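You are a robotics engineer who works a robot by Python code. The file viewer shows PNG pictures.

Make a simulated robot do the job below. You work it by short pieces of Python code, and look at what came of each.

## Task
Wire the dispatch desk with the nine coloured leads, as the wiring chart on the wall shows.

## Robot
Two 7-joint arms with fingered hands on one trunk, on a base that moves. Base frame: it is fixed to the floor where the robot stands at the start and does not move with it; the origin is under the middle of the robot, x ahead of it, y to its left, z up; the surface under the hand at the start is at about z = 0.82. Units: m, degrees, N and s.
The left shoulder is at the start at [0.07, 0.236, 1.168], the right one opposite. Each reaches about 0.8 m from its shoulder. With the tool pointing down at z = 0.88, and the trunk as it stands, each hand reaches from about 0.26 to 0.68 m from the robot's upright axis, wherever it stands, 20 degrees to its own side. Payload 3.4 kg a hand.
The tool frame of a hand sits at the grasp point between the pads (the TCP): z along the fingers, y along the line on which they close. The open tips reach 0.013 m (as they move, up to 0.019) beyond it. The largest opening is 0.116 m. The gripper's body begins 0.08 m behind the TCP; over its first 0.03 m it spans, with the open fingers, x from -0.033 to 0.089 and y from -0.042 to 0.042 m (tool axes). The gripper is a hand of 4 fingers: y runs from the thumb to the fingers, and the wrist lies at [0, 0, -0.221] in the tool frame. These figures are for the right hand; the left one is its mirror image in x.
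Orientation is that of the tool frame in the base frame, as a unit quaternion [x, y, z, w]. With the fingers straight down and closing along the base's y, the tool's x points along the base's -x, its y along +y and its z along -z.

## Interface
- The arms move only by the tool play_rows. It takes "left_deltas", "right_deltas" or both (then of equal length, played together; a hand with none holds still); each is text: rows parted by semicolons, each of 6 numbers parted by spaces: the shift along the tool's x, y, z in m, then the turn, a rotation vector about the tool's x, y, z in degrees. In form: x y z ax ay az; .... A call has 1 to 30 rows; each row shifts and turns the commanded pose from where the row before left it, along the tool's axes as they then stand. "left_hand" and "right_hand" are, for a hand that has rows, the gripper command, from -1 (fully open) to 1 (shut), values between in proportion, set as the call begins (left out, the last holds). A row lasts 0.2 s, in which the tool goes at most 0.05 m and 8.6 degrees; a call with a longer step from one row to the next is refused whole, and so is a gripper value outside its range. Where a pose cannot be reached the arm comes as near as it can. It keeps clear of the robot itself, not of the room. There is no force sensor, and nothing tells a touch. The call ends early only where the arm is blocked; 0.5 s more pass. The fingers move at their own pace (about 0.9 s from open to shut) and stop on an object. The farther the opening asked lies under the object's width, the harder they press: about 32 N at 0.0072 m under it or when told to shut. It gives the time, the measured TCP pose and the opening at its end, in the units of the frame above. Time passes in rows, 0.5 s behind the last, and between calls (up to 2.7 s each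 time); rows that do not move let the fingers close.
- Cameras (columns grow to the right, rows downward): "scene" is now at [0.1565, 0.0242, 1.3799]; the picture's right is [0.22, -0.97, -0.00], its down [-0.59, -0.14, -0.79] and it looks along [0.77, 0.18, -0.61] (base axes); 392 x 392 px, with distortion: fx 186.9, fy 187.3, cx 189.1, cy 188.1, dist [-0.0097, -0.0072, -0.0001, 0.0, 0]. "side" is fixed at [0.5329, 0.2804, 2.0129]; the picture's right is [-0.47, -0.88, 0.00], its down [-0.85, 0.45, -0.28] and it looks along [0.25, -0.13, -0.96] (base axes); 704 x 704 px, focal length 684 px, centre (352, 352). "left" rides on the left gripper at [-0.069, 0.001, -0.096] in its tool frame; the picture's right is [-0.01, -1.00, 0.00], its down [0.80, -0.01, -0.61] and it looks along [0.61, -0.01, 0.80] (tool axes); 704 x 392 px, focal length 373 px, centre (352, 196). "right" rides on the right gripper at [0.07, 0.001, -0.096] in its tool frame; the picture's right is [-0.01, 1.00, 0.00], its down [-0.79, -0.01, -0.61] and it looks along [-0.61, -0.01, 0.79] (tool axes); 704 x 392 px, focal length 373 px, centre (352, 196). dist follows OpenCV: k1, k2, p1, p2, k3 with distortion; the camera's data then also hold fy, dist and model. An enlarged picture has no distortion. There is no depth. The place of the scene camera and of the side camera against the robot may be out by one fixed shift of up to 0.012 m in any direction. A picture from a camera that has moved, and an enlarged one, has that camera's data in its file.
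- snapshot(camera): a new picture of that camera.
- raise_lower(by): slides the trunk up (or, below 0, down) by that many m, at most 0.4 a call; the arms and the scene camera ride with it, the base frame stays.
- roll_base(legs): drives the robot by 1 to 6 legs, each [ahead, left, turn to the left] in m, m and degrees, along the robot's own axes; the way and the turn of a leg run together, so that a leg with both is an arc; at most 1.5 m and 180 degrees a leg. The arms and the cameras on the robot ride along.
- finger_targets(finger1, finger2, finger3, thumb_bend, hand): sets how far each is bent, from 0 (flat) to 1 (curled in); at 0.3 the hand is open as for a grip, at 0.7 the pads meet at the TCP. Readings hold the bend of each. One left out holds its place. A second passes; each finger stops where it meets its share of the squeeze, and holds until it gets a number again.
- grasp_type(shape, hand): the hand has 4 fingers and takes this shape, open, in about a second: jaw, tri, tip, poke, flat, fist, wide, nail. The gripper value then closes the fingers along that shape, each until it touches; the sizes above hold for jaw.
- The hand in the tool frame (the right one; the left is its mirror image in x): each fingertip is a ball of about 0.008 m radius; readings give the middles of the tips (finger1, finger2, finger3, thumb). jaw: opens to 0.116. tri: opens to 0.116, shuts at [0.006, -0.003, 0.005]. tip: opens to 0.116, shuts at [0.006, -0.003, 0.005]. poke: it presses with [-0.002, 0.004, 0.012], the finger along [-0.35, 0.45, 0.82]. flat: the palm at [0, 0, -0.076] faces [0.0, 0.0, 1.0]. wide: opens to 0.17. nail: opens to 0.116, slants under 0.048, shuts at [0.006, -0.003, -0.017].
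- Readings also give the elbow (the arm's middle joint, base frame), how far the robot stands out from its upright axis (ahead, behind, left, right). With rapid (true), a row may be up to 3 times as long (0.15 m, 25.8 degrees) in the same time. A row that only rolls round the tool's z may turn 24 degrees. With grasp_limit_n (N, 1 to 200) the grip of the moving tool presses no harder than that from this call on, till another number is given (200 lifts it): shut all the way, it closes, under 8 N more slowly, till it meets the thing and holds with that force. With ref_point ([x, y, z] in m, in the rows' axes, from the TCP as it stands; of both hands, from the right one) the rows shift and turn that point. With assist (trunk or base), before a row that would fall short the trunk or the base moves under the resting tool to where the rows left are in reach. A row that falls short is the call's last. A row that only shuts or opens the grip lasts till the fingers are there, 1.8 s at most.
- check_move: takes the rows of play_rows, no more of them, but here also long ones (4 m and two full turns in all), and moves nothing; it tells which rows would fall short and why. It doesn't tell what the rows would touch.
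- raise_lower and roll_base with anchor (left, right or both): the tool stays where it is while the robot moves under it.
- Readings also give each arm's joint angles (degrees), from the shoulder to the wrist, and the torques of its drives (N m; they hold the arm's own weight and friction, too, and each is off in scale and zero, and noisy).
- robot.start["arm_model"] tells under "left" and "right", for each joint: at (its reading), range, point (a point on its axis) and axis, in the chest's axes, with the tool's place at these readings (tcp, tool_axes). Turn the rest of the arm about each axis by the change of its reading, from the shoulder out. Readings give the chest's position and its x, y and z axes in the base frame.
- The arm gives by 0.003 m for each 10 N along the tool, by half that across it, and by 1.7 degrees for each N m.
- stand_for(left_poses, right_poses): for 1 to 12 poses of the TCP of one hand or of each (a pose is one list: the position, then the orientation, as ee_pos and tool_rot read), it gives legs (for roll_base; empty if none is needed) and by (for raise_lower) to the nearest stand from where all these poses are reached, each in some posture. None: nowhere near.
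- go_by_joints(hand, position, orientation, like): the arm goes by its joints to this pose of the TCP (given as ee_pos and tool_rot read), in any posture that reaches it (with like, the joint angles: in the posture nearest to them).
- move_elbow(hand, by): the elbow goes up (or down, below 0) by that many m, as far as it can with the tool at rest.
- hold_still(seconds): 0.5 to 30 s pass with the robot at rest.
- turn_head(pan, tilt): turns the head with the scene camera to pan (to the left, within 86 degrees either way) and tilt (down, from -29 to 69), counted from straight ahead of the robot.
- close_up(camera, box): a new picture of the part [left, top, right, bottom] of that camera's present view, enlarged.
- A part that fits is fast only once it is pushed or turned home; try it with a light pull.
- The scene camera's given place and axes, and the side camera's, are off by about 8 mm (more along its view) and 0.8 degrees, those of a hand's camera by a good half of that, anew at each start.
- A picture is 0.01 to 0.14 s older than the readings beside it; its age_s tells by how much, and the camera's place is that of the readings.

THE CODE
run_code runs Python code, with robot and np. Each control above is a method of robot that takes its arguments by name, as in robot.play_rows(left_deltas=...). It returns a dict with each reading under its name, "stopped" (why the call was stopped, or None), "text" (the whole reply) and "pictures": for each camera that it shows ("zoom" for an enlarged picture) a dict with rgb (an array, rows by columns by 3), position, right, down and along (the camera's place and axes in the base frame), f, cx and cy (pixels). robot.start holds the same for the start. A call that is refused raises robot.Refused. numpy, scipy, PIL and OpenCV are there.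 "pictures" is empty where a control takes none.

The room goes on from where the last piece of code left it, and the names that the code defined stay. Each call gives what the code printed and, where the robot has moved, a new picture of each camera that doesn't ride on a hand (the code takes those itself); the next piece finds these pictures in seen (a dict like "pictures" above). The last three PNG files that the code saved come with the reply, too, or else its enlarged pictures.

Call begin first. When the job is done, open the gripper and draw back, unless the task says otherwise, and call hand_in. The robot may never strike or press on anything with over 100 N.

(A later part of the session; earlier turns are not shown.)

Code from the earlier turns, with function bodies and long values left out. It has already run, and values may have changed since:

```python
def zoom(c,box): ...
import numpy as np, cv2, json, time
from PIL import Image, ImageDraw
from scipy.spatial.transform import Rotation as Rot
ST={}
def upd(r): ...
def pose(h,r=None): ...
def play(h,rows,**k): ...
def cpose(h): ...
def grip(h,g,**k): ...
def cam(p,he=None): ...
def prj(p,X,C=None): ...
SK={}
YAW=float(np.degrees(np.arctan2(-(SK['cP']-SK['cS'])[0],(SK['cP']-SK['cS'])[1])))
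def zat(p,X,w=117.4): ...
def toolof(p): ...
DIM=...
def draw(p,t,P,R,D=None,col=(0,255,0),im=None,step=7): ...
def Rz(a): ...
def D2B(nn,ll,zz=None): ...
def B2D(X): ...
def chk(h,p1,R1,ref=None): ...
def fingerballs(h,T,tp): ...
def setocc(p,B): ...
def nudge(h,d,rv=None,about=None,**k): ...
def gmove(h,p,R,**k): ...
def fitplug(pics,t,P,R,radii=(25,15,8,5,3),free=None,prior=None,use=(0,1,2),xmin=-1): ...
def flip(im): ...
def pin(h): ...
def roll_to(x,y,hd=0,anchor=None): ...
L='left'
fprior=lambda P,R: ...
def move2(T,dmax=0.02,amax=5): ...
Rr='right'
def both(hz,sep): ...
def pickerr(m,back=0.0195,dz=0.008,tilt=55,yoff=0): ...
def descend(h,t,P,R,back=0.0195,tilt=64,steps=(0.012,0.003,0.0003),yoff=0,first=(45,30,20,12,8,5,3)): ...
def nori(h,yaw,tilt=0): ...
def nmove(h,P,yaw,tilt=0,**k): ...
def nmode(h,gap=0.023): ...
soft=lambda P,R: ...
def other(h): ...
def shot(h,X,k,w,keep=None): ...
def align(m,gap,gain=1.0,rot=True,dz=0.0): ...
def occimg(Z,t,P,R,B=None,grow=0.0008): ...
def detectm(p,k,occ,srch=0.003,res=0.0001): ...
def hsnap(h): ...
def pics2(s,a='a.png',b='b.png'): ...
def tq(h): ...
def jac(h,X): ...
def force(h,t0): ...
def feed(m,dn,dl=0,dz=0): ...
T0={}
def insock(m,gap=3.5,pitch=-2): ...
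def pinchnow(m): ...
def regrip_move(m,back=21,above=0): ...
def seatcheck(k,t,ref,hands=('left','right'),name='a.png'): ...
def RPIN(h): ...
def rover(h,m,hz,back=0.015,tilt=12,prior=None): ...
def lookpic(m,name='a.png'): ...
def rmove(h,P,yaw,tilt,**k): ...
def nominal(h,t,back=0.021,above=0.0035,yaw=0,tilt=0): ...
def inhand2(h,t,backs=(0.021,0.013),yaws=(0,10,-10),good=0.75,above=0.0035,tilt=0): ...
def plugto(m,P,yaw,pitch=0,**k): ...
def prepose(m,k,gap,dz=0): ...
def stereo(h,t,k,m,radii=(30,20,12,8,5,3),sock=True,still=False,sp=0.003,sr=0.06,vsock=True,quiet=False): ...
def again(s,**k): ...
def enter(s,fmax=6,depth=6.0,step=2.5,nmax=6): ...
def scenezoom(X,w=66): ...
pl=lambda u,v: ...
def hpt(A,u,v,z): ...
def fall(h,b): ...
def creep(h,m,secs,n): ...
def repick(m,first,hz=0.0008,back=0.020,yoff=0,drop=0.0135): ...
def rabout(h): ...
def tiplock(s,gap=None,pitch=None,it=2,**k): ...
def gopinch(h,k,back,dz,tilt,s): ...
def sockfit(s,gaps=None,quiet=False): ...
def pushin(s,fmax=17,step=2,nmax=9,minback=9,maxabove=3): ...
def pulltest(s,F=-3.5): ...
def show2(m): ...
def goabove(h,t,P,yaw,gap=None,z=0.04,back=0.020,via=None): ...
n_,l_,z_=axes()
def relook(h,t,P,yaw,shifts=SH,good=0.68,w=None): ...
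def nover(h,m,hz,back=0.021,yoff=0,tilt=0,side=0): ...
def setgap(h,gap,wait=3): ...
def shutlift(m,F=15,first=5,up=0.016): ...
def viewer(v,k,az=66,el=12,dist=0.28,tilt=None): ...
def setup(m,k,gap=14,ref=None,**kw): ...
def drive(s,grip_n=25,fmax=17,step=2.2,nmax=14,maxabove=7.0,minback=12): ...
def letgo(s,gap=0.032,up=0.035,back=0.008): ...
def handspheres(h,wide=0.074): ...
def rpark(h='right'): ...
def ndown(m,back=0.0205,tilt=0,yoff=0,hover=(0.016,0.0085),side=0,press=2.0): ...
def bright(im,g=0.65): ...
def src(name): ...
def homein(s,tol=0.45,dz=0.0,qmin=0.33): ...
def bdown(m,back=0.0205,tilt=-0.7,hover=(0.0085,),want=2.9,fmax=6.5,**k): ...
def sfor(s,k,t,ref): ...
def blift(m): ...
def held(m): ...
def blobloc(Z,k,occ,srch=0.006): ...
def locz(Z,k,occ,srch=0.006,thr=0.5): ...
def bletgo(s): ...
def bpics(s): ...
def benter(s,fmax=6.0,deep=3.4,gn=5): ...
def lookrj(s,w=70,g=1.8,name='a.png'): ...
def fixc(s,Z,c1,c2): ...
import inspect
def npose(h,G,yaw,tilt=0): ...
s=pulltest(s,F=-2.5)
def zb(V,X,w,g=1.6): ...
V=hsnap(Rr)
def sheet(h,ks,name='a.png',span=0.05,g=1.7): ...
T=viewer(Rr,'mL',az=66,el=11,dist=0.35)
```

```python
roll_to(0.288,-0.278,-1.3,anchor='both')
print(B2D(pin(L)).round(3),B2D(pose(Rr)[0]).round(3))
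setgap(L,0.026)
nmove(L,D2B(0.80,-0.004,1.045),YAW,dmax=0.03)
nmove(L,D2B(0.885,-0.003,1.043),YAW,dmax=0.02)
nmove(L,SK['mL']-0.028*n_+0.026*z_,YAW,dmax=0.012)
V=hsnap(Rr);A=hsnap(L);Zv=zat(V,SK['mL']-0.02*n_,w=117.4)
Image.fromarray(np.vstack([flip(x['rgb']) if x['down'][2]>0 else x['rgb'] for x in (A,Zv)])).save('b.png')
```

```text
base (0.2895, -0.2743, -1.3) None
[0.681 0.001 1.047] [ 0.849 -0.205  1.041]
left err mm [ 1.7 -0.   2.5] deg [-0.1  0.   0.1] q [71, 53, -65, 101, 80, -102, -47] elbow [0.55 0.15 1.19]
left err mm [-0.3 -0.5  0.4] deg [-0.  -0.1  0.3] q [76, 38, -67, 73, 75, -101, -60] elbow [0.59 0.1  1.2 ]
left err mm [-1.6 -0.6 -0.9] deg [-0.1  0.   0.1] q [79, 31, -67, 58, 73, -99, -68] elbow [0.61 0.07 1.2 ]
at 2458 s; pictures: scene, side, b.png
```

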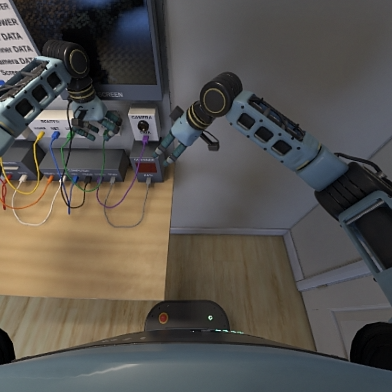

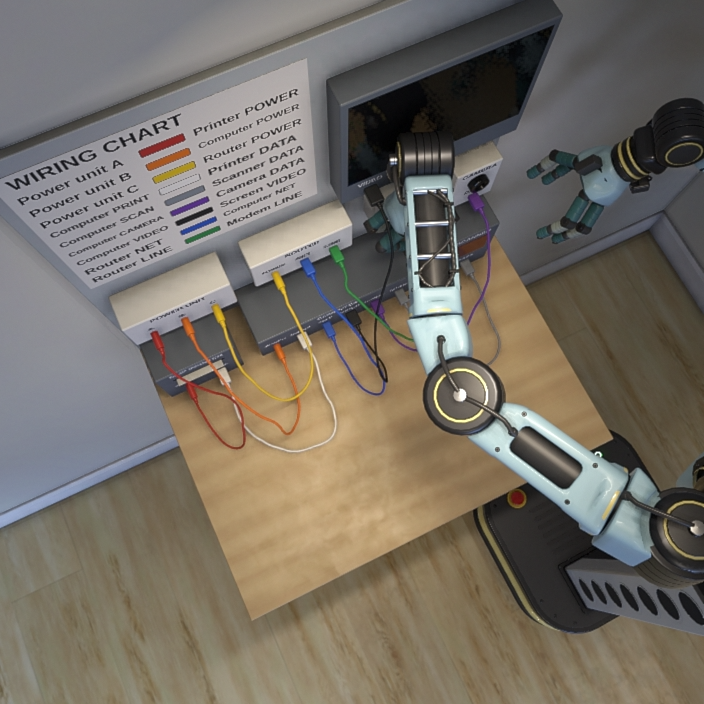

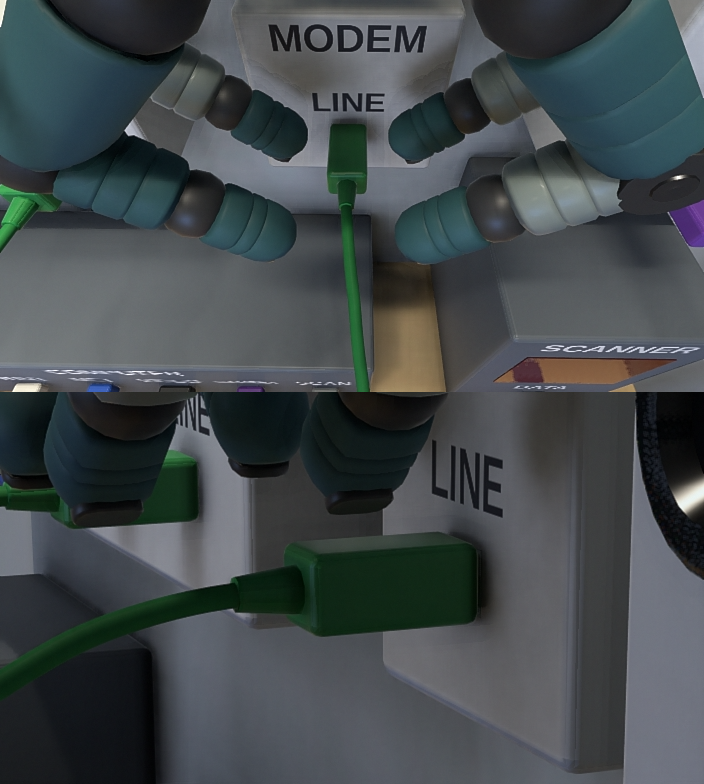

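```python
def anchorview(h,k,t,gap=0.0008):
    A=hsnap(h);X=SK[k]-0.02*n_;P0=SK[k]-gap*n_;R0=Rz(YAW)
    Z=zat(A,X,w=max(117.4,0.058*373/np.linalg.norm(X-cam(A)[0])*704/392*0.85))
    Al=A if h==L else hsnap(L);setocc(Z,fingerballs(L,toolof(Al),Al['tips']))
    ray=X-cam(Z)[0];ray/=np.linalg.norm(ray);best=None
    pr=lambda P,R:np.r_[(P-P0)@ray/0.0005,(P-P0)/0.005,Rot.from_matrix(R0.T@R).as_rotvec()/0.02]
    for dd in (0*n_,0.003*n_,-0.003*n_,0.003*l_,-0.003*l_):
        P,R,D,q=fitplug([Z],t,P0+dd,R0,radii=(35,24,16,10,6,4,3),prior=pr,use=(0,2))
        if q and (best is None or q[0]>best[2][0]): best=(P,R,q)
        if best and best[2][0]>0.75: break
    P,R,q=best;print(h,'q',q,'dc',((P0-P)*1000).round(1));return P0-P
s=dict(s);s.update(k='mL',t='rj',tip=np.array([12.2,0,0.]),ang=np.zeros(3),adc=anchorview(L,'mL','rj'),vdc=anchorview(Rr,'mL','rj'),rdc=None)
p,R=pose(L);s['Pt']=R.T@(SK['mL']-0.0008*n_-p-s['adc']);s['Rt']=R.T@Rz(YAW)
s=sockfit(s);pics2(s,b=None)
```

```text
left q [0.91] dc [-0.9 -0.1 -0.4]
right q [0.75] dc [-0.1 -0.7  0.1]
q [0.91, 0.73] depth 12.1 ypr [0.1 0.6 0.5] pinch [26.5  0.9 24.5] adc [-1.1 -0.1 -0.3]
at 2458 s; pictures: a.png
```

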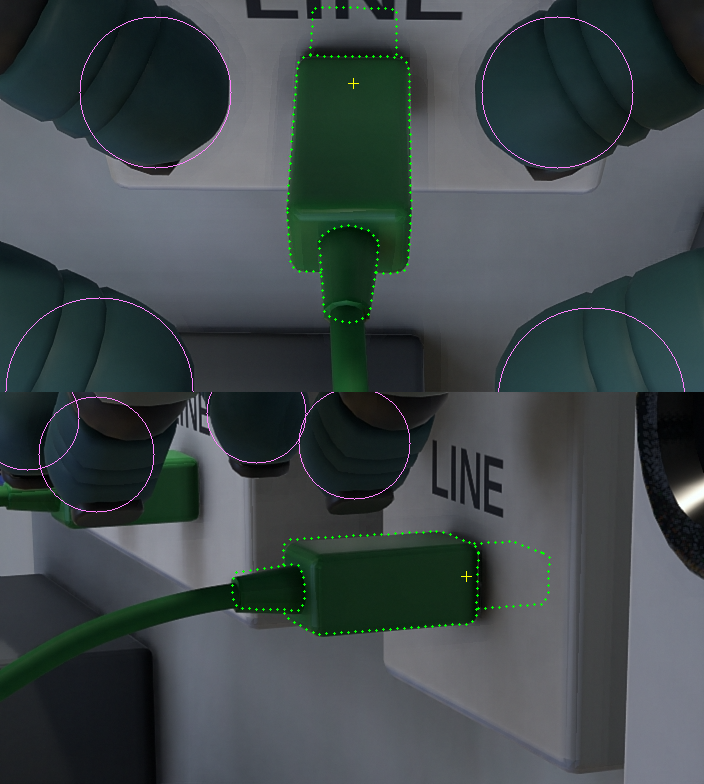

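```python
regrip_move(s,back=22.5,above=9);s=sockfit(s)
regrip_move(s,back=22,above=2.5);s=sockfit(s);pics2(s,b=None)
```

```text
regrip move [  3.8   0.8 -15.5]
q [0.9, 0.9] depth 12.3 ypr [-0.2  0.6  0.2] pinch [22.4  0.2  7.8] adc [-0.6  0.8  0.1]
  regrip move [ 0.4  0.2 -5.3]
q [0.88, 0.87] depth 12.2 ypr [-0.5  0.6 -0. ] pinch [23.1 -0.4  2.6] adc [-1.   2.  -0.7]
at 2460 s; pictures: scene, side, a.png
```

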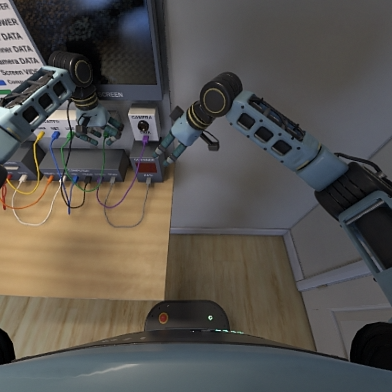

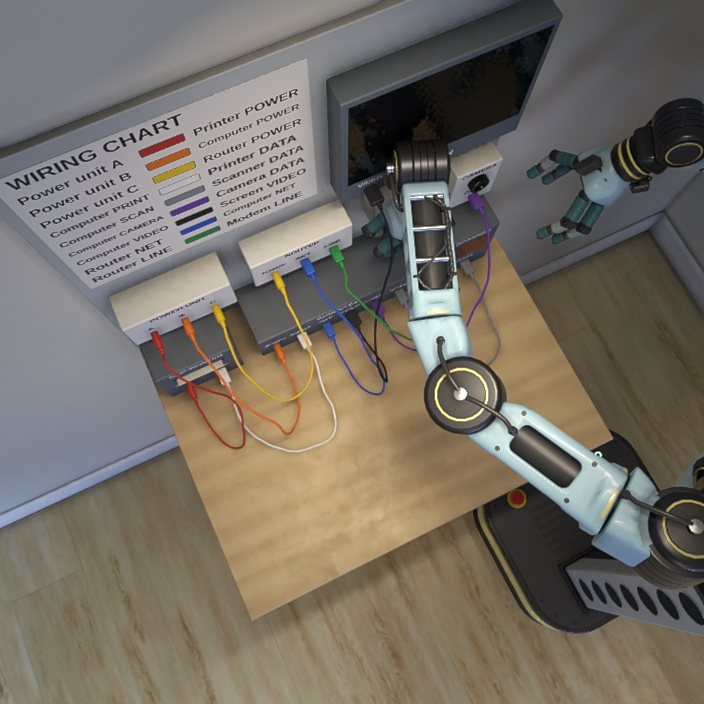

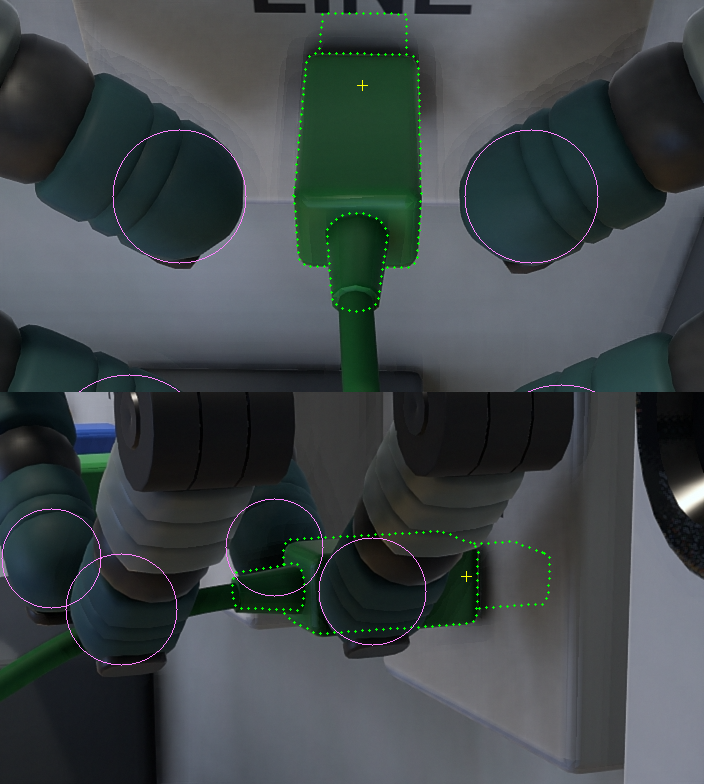

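```python
nudge(L,0.0008*n_-0.0005*l_,dmax=0.002)
T0[L]=tq(L)
grip(L,1,grasp_limit_n=6);play(L,[[0]*6]*3);play(L,[[0]*6]*2,grasp_limit_n=22)
print(force(L,T0[L]));s=sockfit(s)
s=pushin(s,fmax=14,step=1.8,nmax=7,minback=12,maxabove=7.5);pics2(s,b=None)
```

```text
[-3.6  0.7 -0.2]
q [0.79, 0.82] depth 11.0 ypr [-0.2 -0.   0.2] pinch [22.4  0.7  2.8] adc [-2.   1.8 -0.1]
  fed 1.8 moved [0.2 0.2 0.7] F [1.2 1.3 0.8]
q [0.73, 0.76] depth 9.5 ypr [-0.4  1.1  0.4] pinch [22.3  0.7  2.9] adc [-3.2  1.8  0.1]
  fed 1.8 moved [ 2.1 -0.8 -0.3] F [5.1 1.  1.3]
q [0.79, 0.76] depth 10.9 ypr [0.1 1.  0.3] pinch [22.5  0.7  3.4] adc [-2.3  1.7  1. ]
  fed 1.8 moved [0.3 0.5 1.1] F [9.4 0.6 0.3]
q [0.81, 0.71] depth 11.1 ypr [-0.   2.5  0.1] pinch [21.5  0.7  2.6] adc [-2.7  1.8 -0.3]
  fed 1.8 moved [0.5 0.1 0.1] F [14.9  1.2  1.8]
q [0.78, 0.75] depth 10.0 ypr [-0.2  3.1  0. ] pinch [20.8  0.7  2.2] adc [-3.6  1.9  0.5]
at 2467 s; pictures: scene, side, a.png
```

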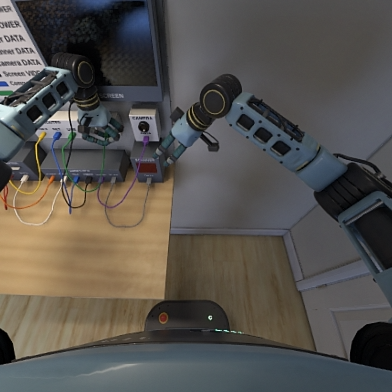

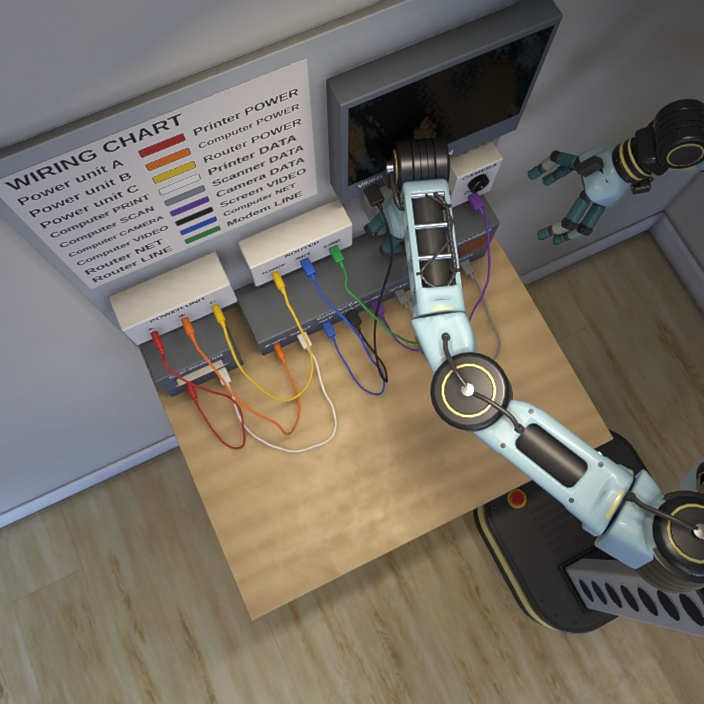

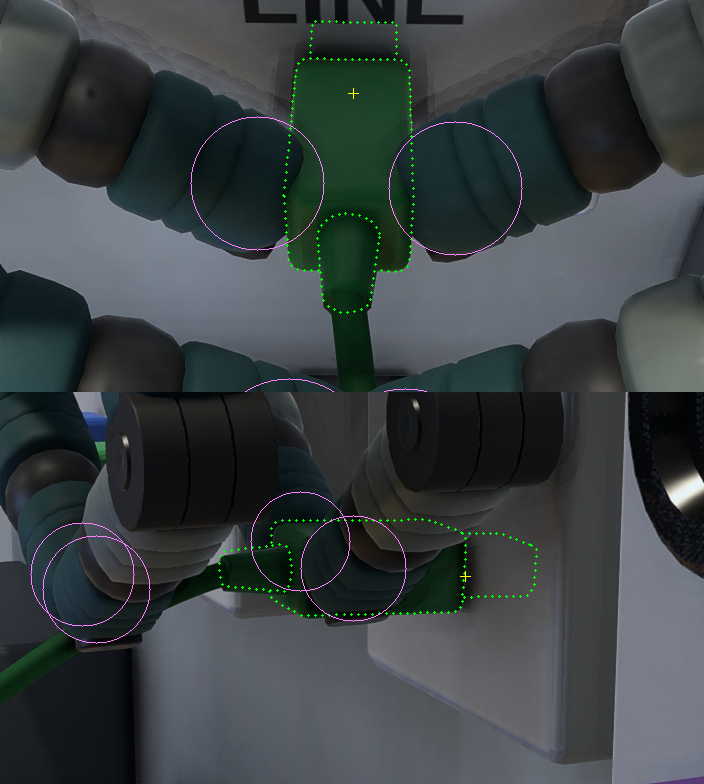

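```python
for i in range(5):
    f=force(L,T0[L])[0]
    if f<3: break
    feed(s,-2.5 if f>8 else -1.2)
grip(L,1-2*0.026/0.116,grasp_limit_n=200);play(L,[[0]*6]*2)
print(force(L,T0[L]))
nudge(L,-0.008*n_+0.026*z_,dmax=0.007);print(force(L,T0[L]))
V=hsnap(Rr)
Image.fromarray(np.vstack([zb(V,SK['mL']-0.012*n_,70,2.0),zb(V,SK['rL']-0.012*n_,60,2.0),zb(V,SK['cam']-0.012*n_,110,1.5)])).save('a.png')
```

```text
fed -2.5 moved [-0.1 -0.1 -0.2] F [10.9  0.4  0.5]
  fed -2.5 moved [-0.4  0.  -0. ] F [6.5 0.3 0.3]
  fed -1.2 moved [-0.2 -0.1 -0.2] F [ 3.8 -0.3  0.1]
  fed -1.2 moved [-0.2 -0.  -0.1] F [ 0.9 -0.4 -0.4]
[-0.2  0.1 -0.5]
[-0.7 -0.  -0.1]
at 2472 s; pictures: scene, side, a.png
```

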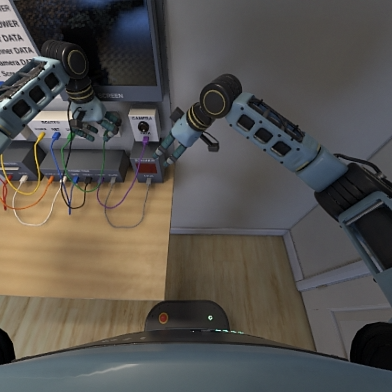

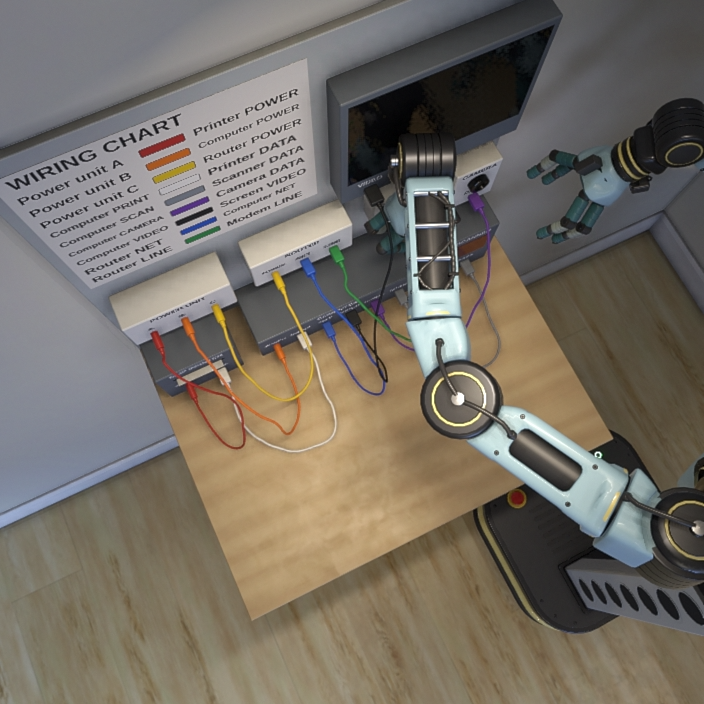

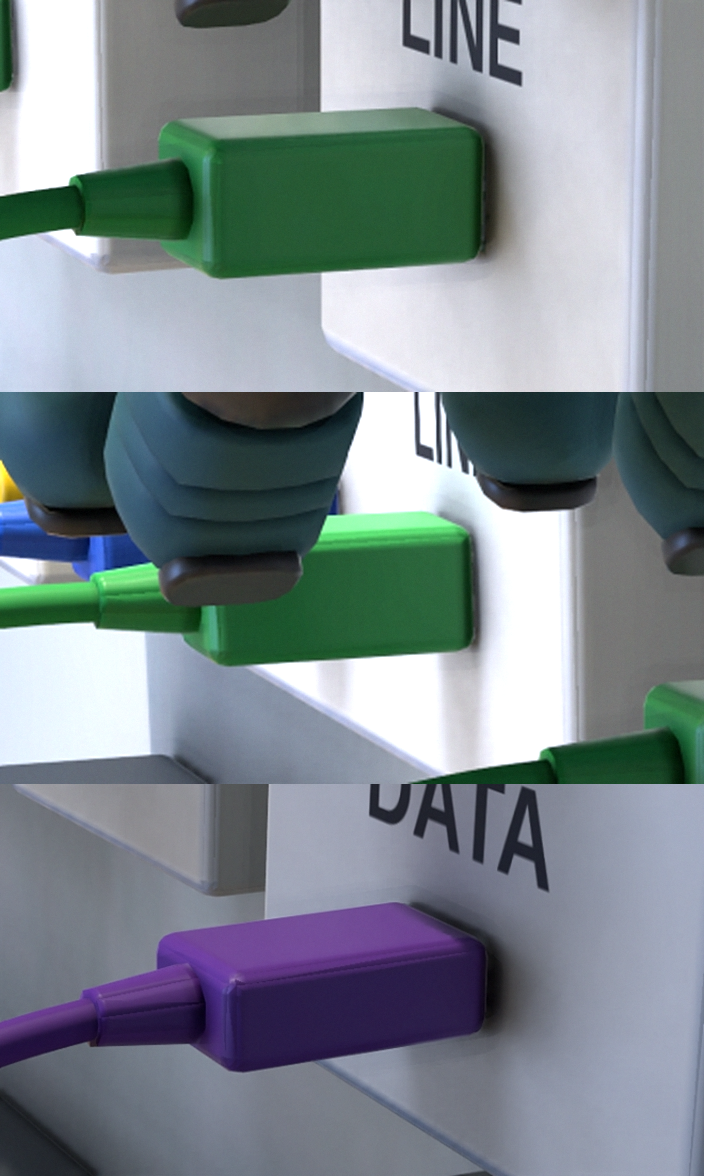

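```python
def tiltof(h,k,t,name=None):
    A=hsnap(h);X=SK[k]-0.02*n_;P0=SK[k].copy();R0=Rz(YAW)
    Z=zat(A,X,w=max(60,0.058*373/np.linalg.norm(X-cam(A)[0])*1.3))
    Al=A if h==L else hsnap(L);setocc(Z,fingerballs(L,toolof(Al),Al['tips']))
    ray=X-cam(Z)[0];ray/=np.linalg.norm(ray);best=None
    pr=lambda P,R:np.r_[(P-P0)@ray/0.001,(P-P0)/0.005,Rot.from_matrix(R0.T@R).as_rotvec()/np.array([0.003 if t=='bar' else 0.1,0.15,0.05])]
    for dd in (0*n_,0.003*n_,-0.003*n_):
        P,R,D,q=fitplug([Z],t,P0+dd,R0,radii=(35,24,16,10,6,4,3),prior=pr,use=(0,2))
        if q and (best is None or q[0]>best[2][0]): best=(P,R,q)
    P,R,q=best;print(k,h,'q',q,'ypr',Rot.from_matrix(R0.T@R).as_euler('ZYX',degrees=True).round(1))
    im=draw(Z,t,P,R);return flip(im) if Z['down'][2]>0 else im
ims=[tiltof(Rr,'mL','rj'),tiltof(L,'mL','rj'),tiltof(Rr,'cam','usb')]
Image.fromarray(np.vstack(ims)).save('a.png')
```

```text
mL right q [0.75] ypr [-2.9  0.3  0.6]
mL left q [0.91] ypr [0.2 2.4 0.2]
cam right q [0.86] ypr [-0.1 -1.3 -0.8]
at 2472 s; pictures: a.png
```

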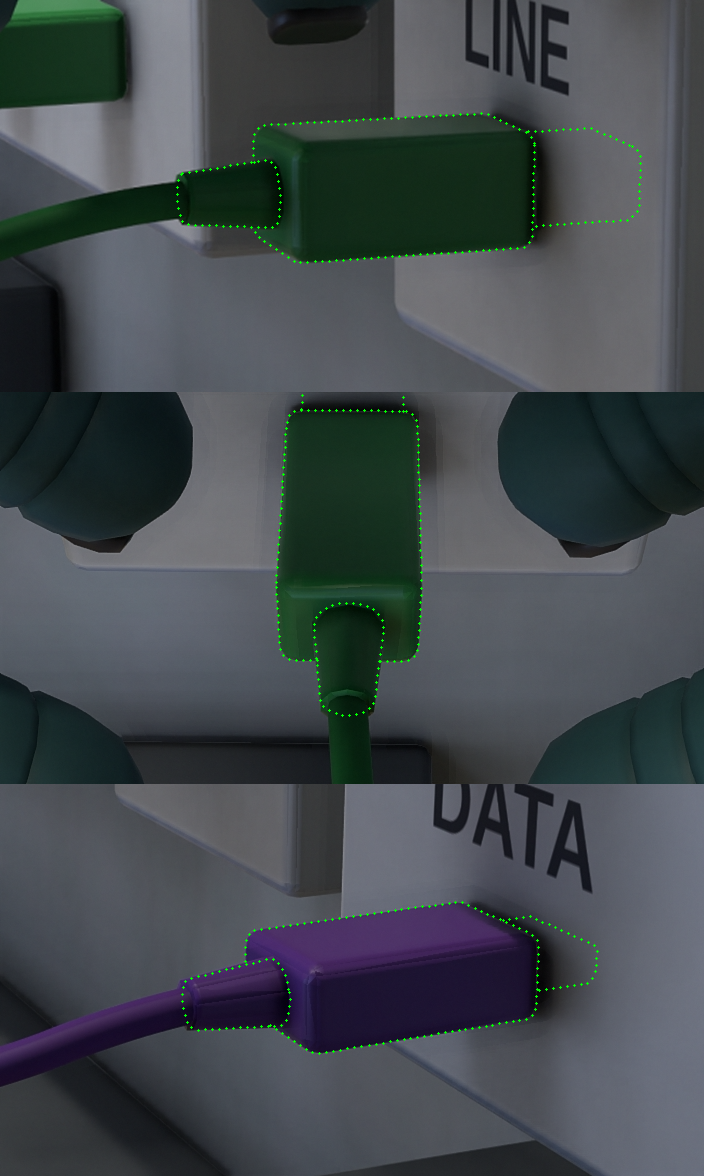

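```python
nudge(L,-0.03*n_-0.012*l_+0.005*z_,dmax=0.012)
nudge(L,-0.23*n_,dmax=0.025);print(B2D(pin(L)).round(3))
sheet(Rr,['mL','rL','rN','rP','cam','scr','sc','cS'],'a.png')
```

```text
[0.658 0.001 1.049]
at 2477 s; pictures: scene, side, a.png
```

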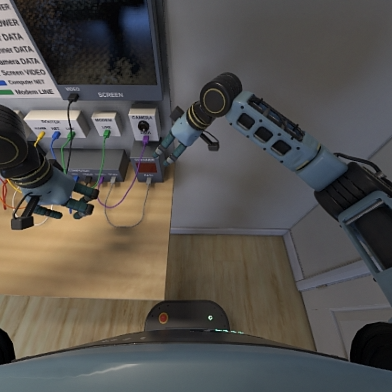

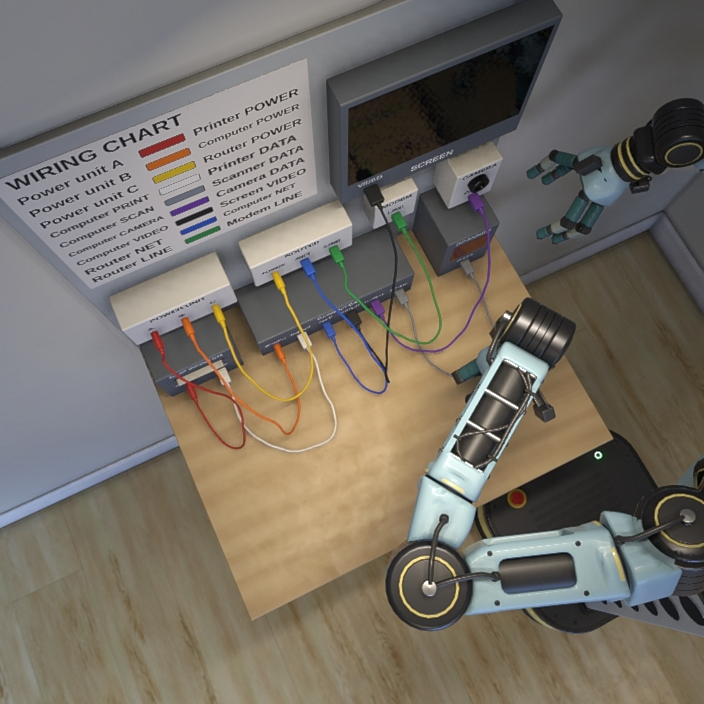

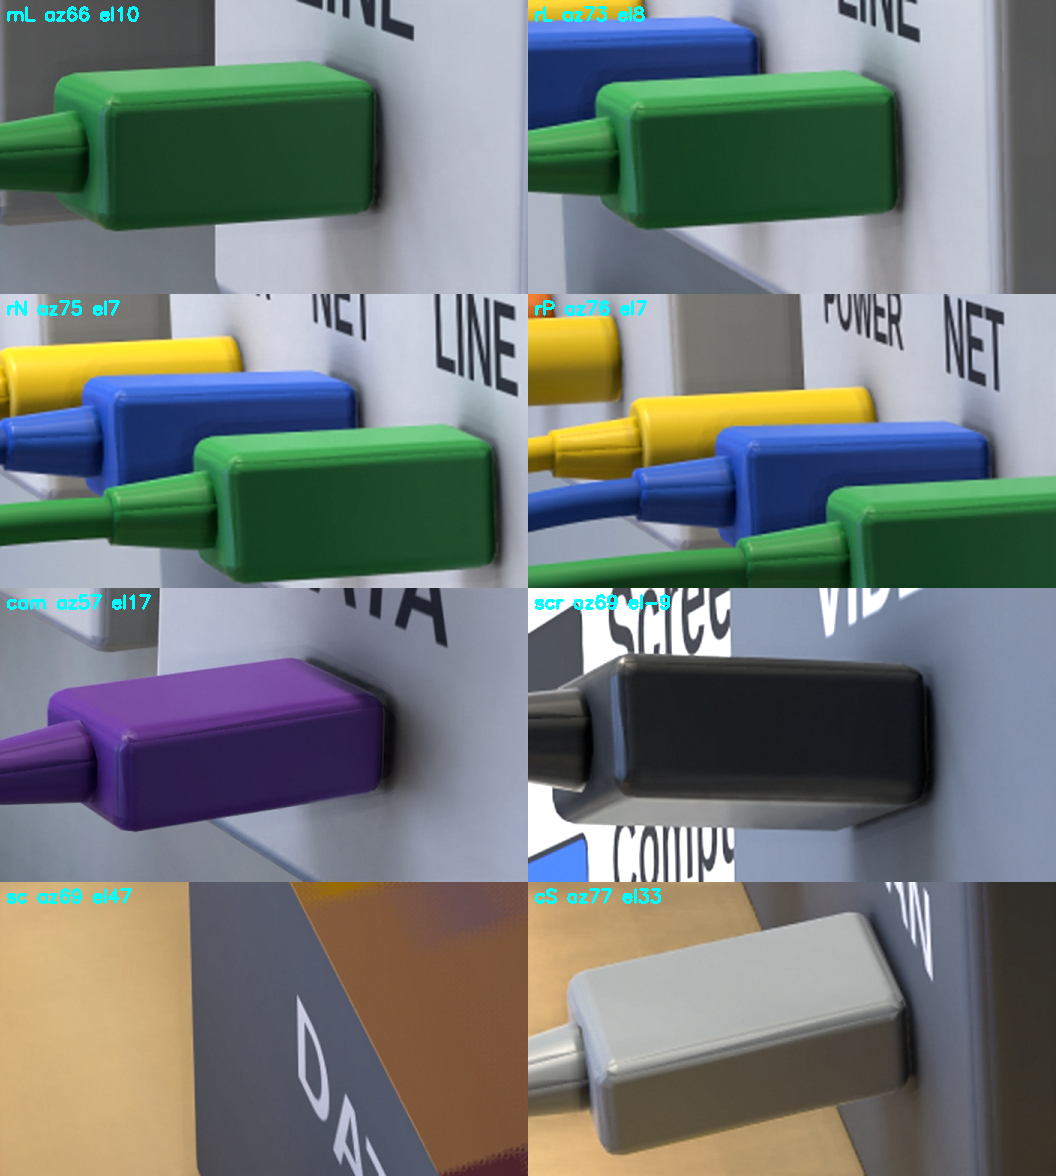

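```python
V=hsnap(Rr);print(DIM['hd'])
ims=[zb(V,SK['scr']-0.004*n_,36,4.0),zb(V,SK['cV']-0.004*n_,32,3.0)]
p,R=cpose(Rr);gmove(Rr,p-0.04*l_-0.02*n_-0.03*z_,R,quiet=True)
V=hsnap(Rr);ims.append(zb(V,SK['sc']-0.01*n_,80,1.6))
Image.fromarray(np.vstack(ims)).save('a.png')
```

```text
[27.6, 20.75, 10.75, 1.5, 9.3, 14.0, 4.4, 1.0]
at 2478 s; pictures: scene, side, a.png
```

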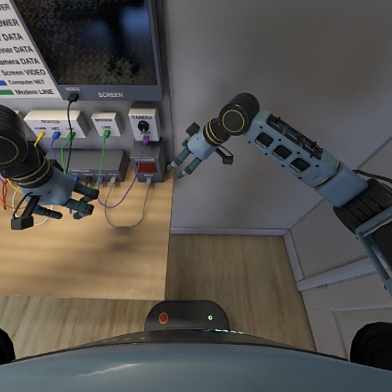

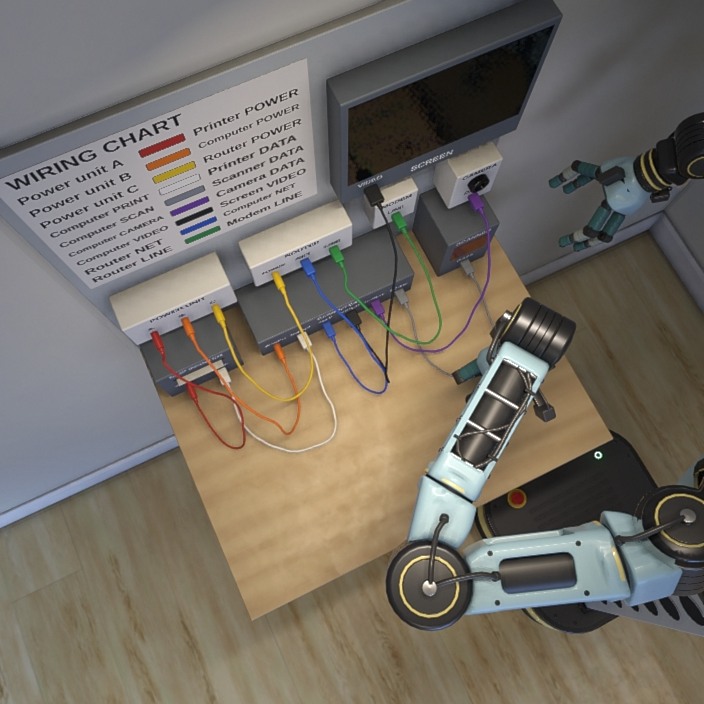

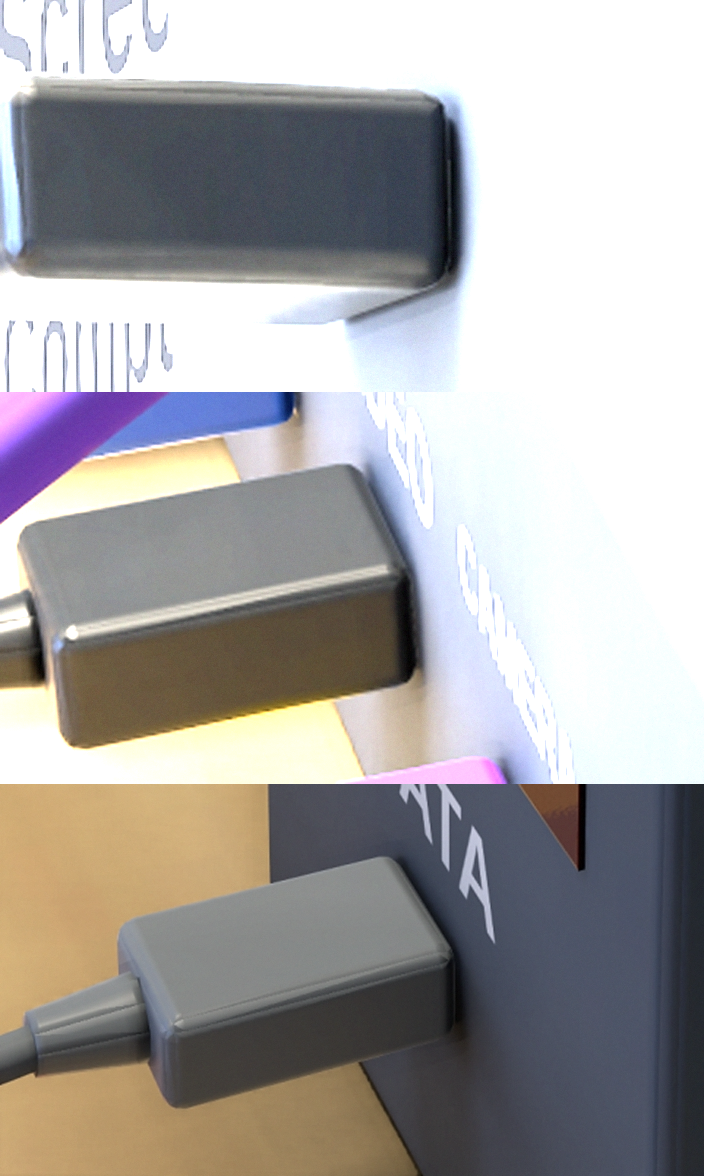

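```python
p,R=cpose(Rr);gmove(Rr,p-0.03*l_-0.04*n_+0.04*z_,R,quiet=True)
gmove(Rr,*rpark())
nudge(L,0.04*z_,dmax=0.02)
roll_to(0.04,-0.2,-1.3)
grip(L,-1,grasp_limit_n=200);grip(Rr,-1,grasp_limit_n=200);play(L,[[0]*6]*3)
r=upd(robot.hold_still(seconds=3))
print(B2D(pose(L)[0]).round(3),B2D(pose(Rr)[0]).round(3),[ (k,v) for k,v in ST.items() if 'open' in k])
z1=zoom('side',[0,50,330,320]);Image.fromarray(z1['rgb']).save('a.png')
z2=zoom('side',[100,130,540,480]);Image.fromarray(z2['rgb']).save('b.png')
```

```text
right err mm [-1.5 -2.2  0. ] deg [ 0.   0.1 -0.2] q [43, 75, -37, 114, 91, -66, -104] elbow [ 0.42 -0.78  1.19]
base (0.0392, -0.2059, -1.0) None
[0.386 0.062 1.071] [ 0.558 -0.454  1.063] []
at 2491 s; pictures: scene, side, a.png, b.png
```

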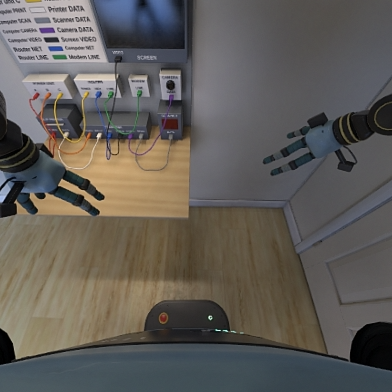

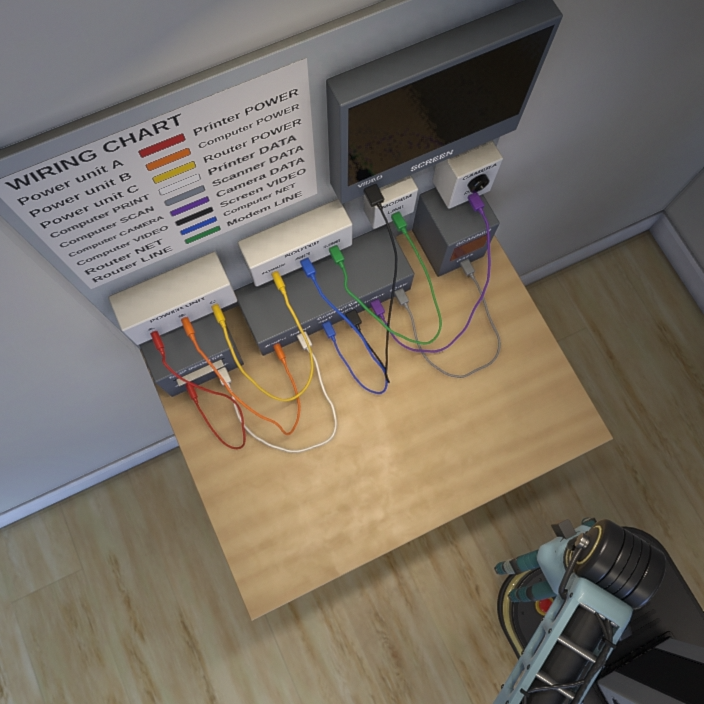

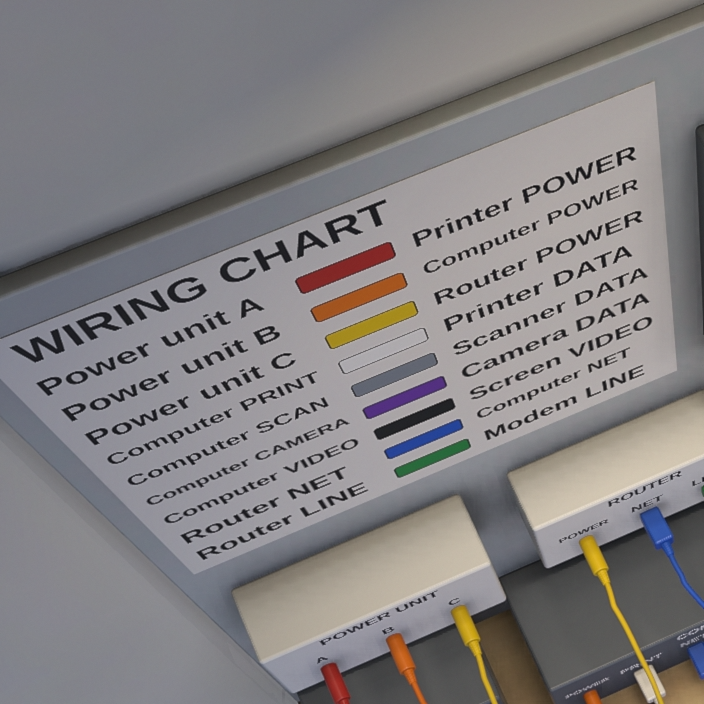

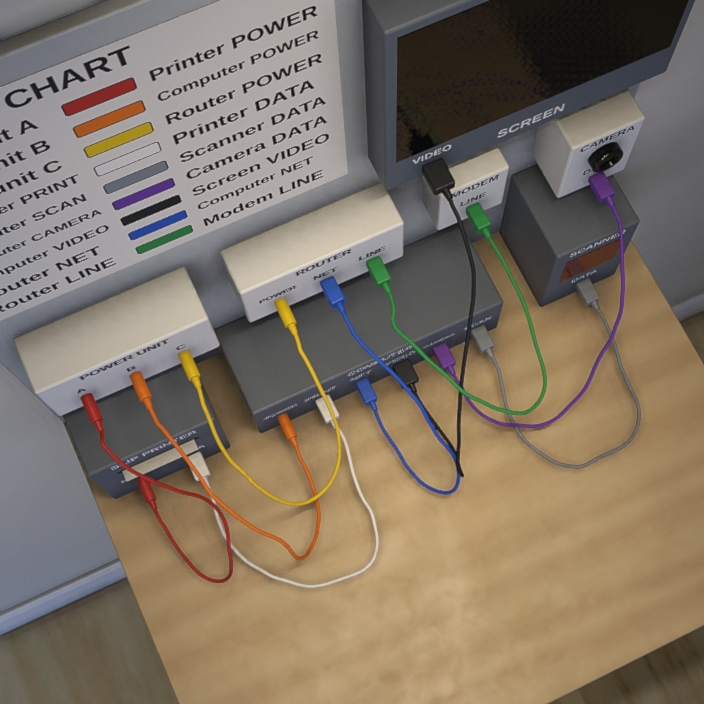

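Request:
hand_in()

```text
Handed in.
```

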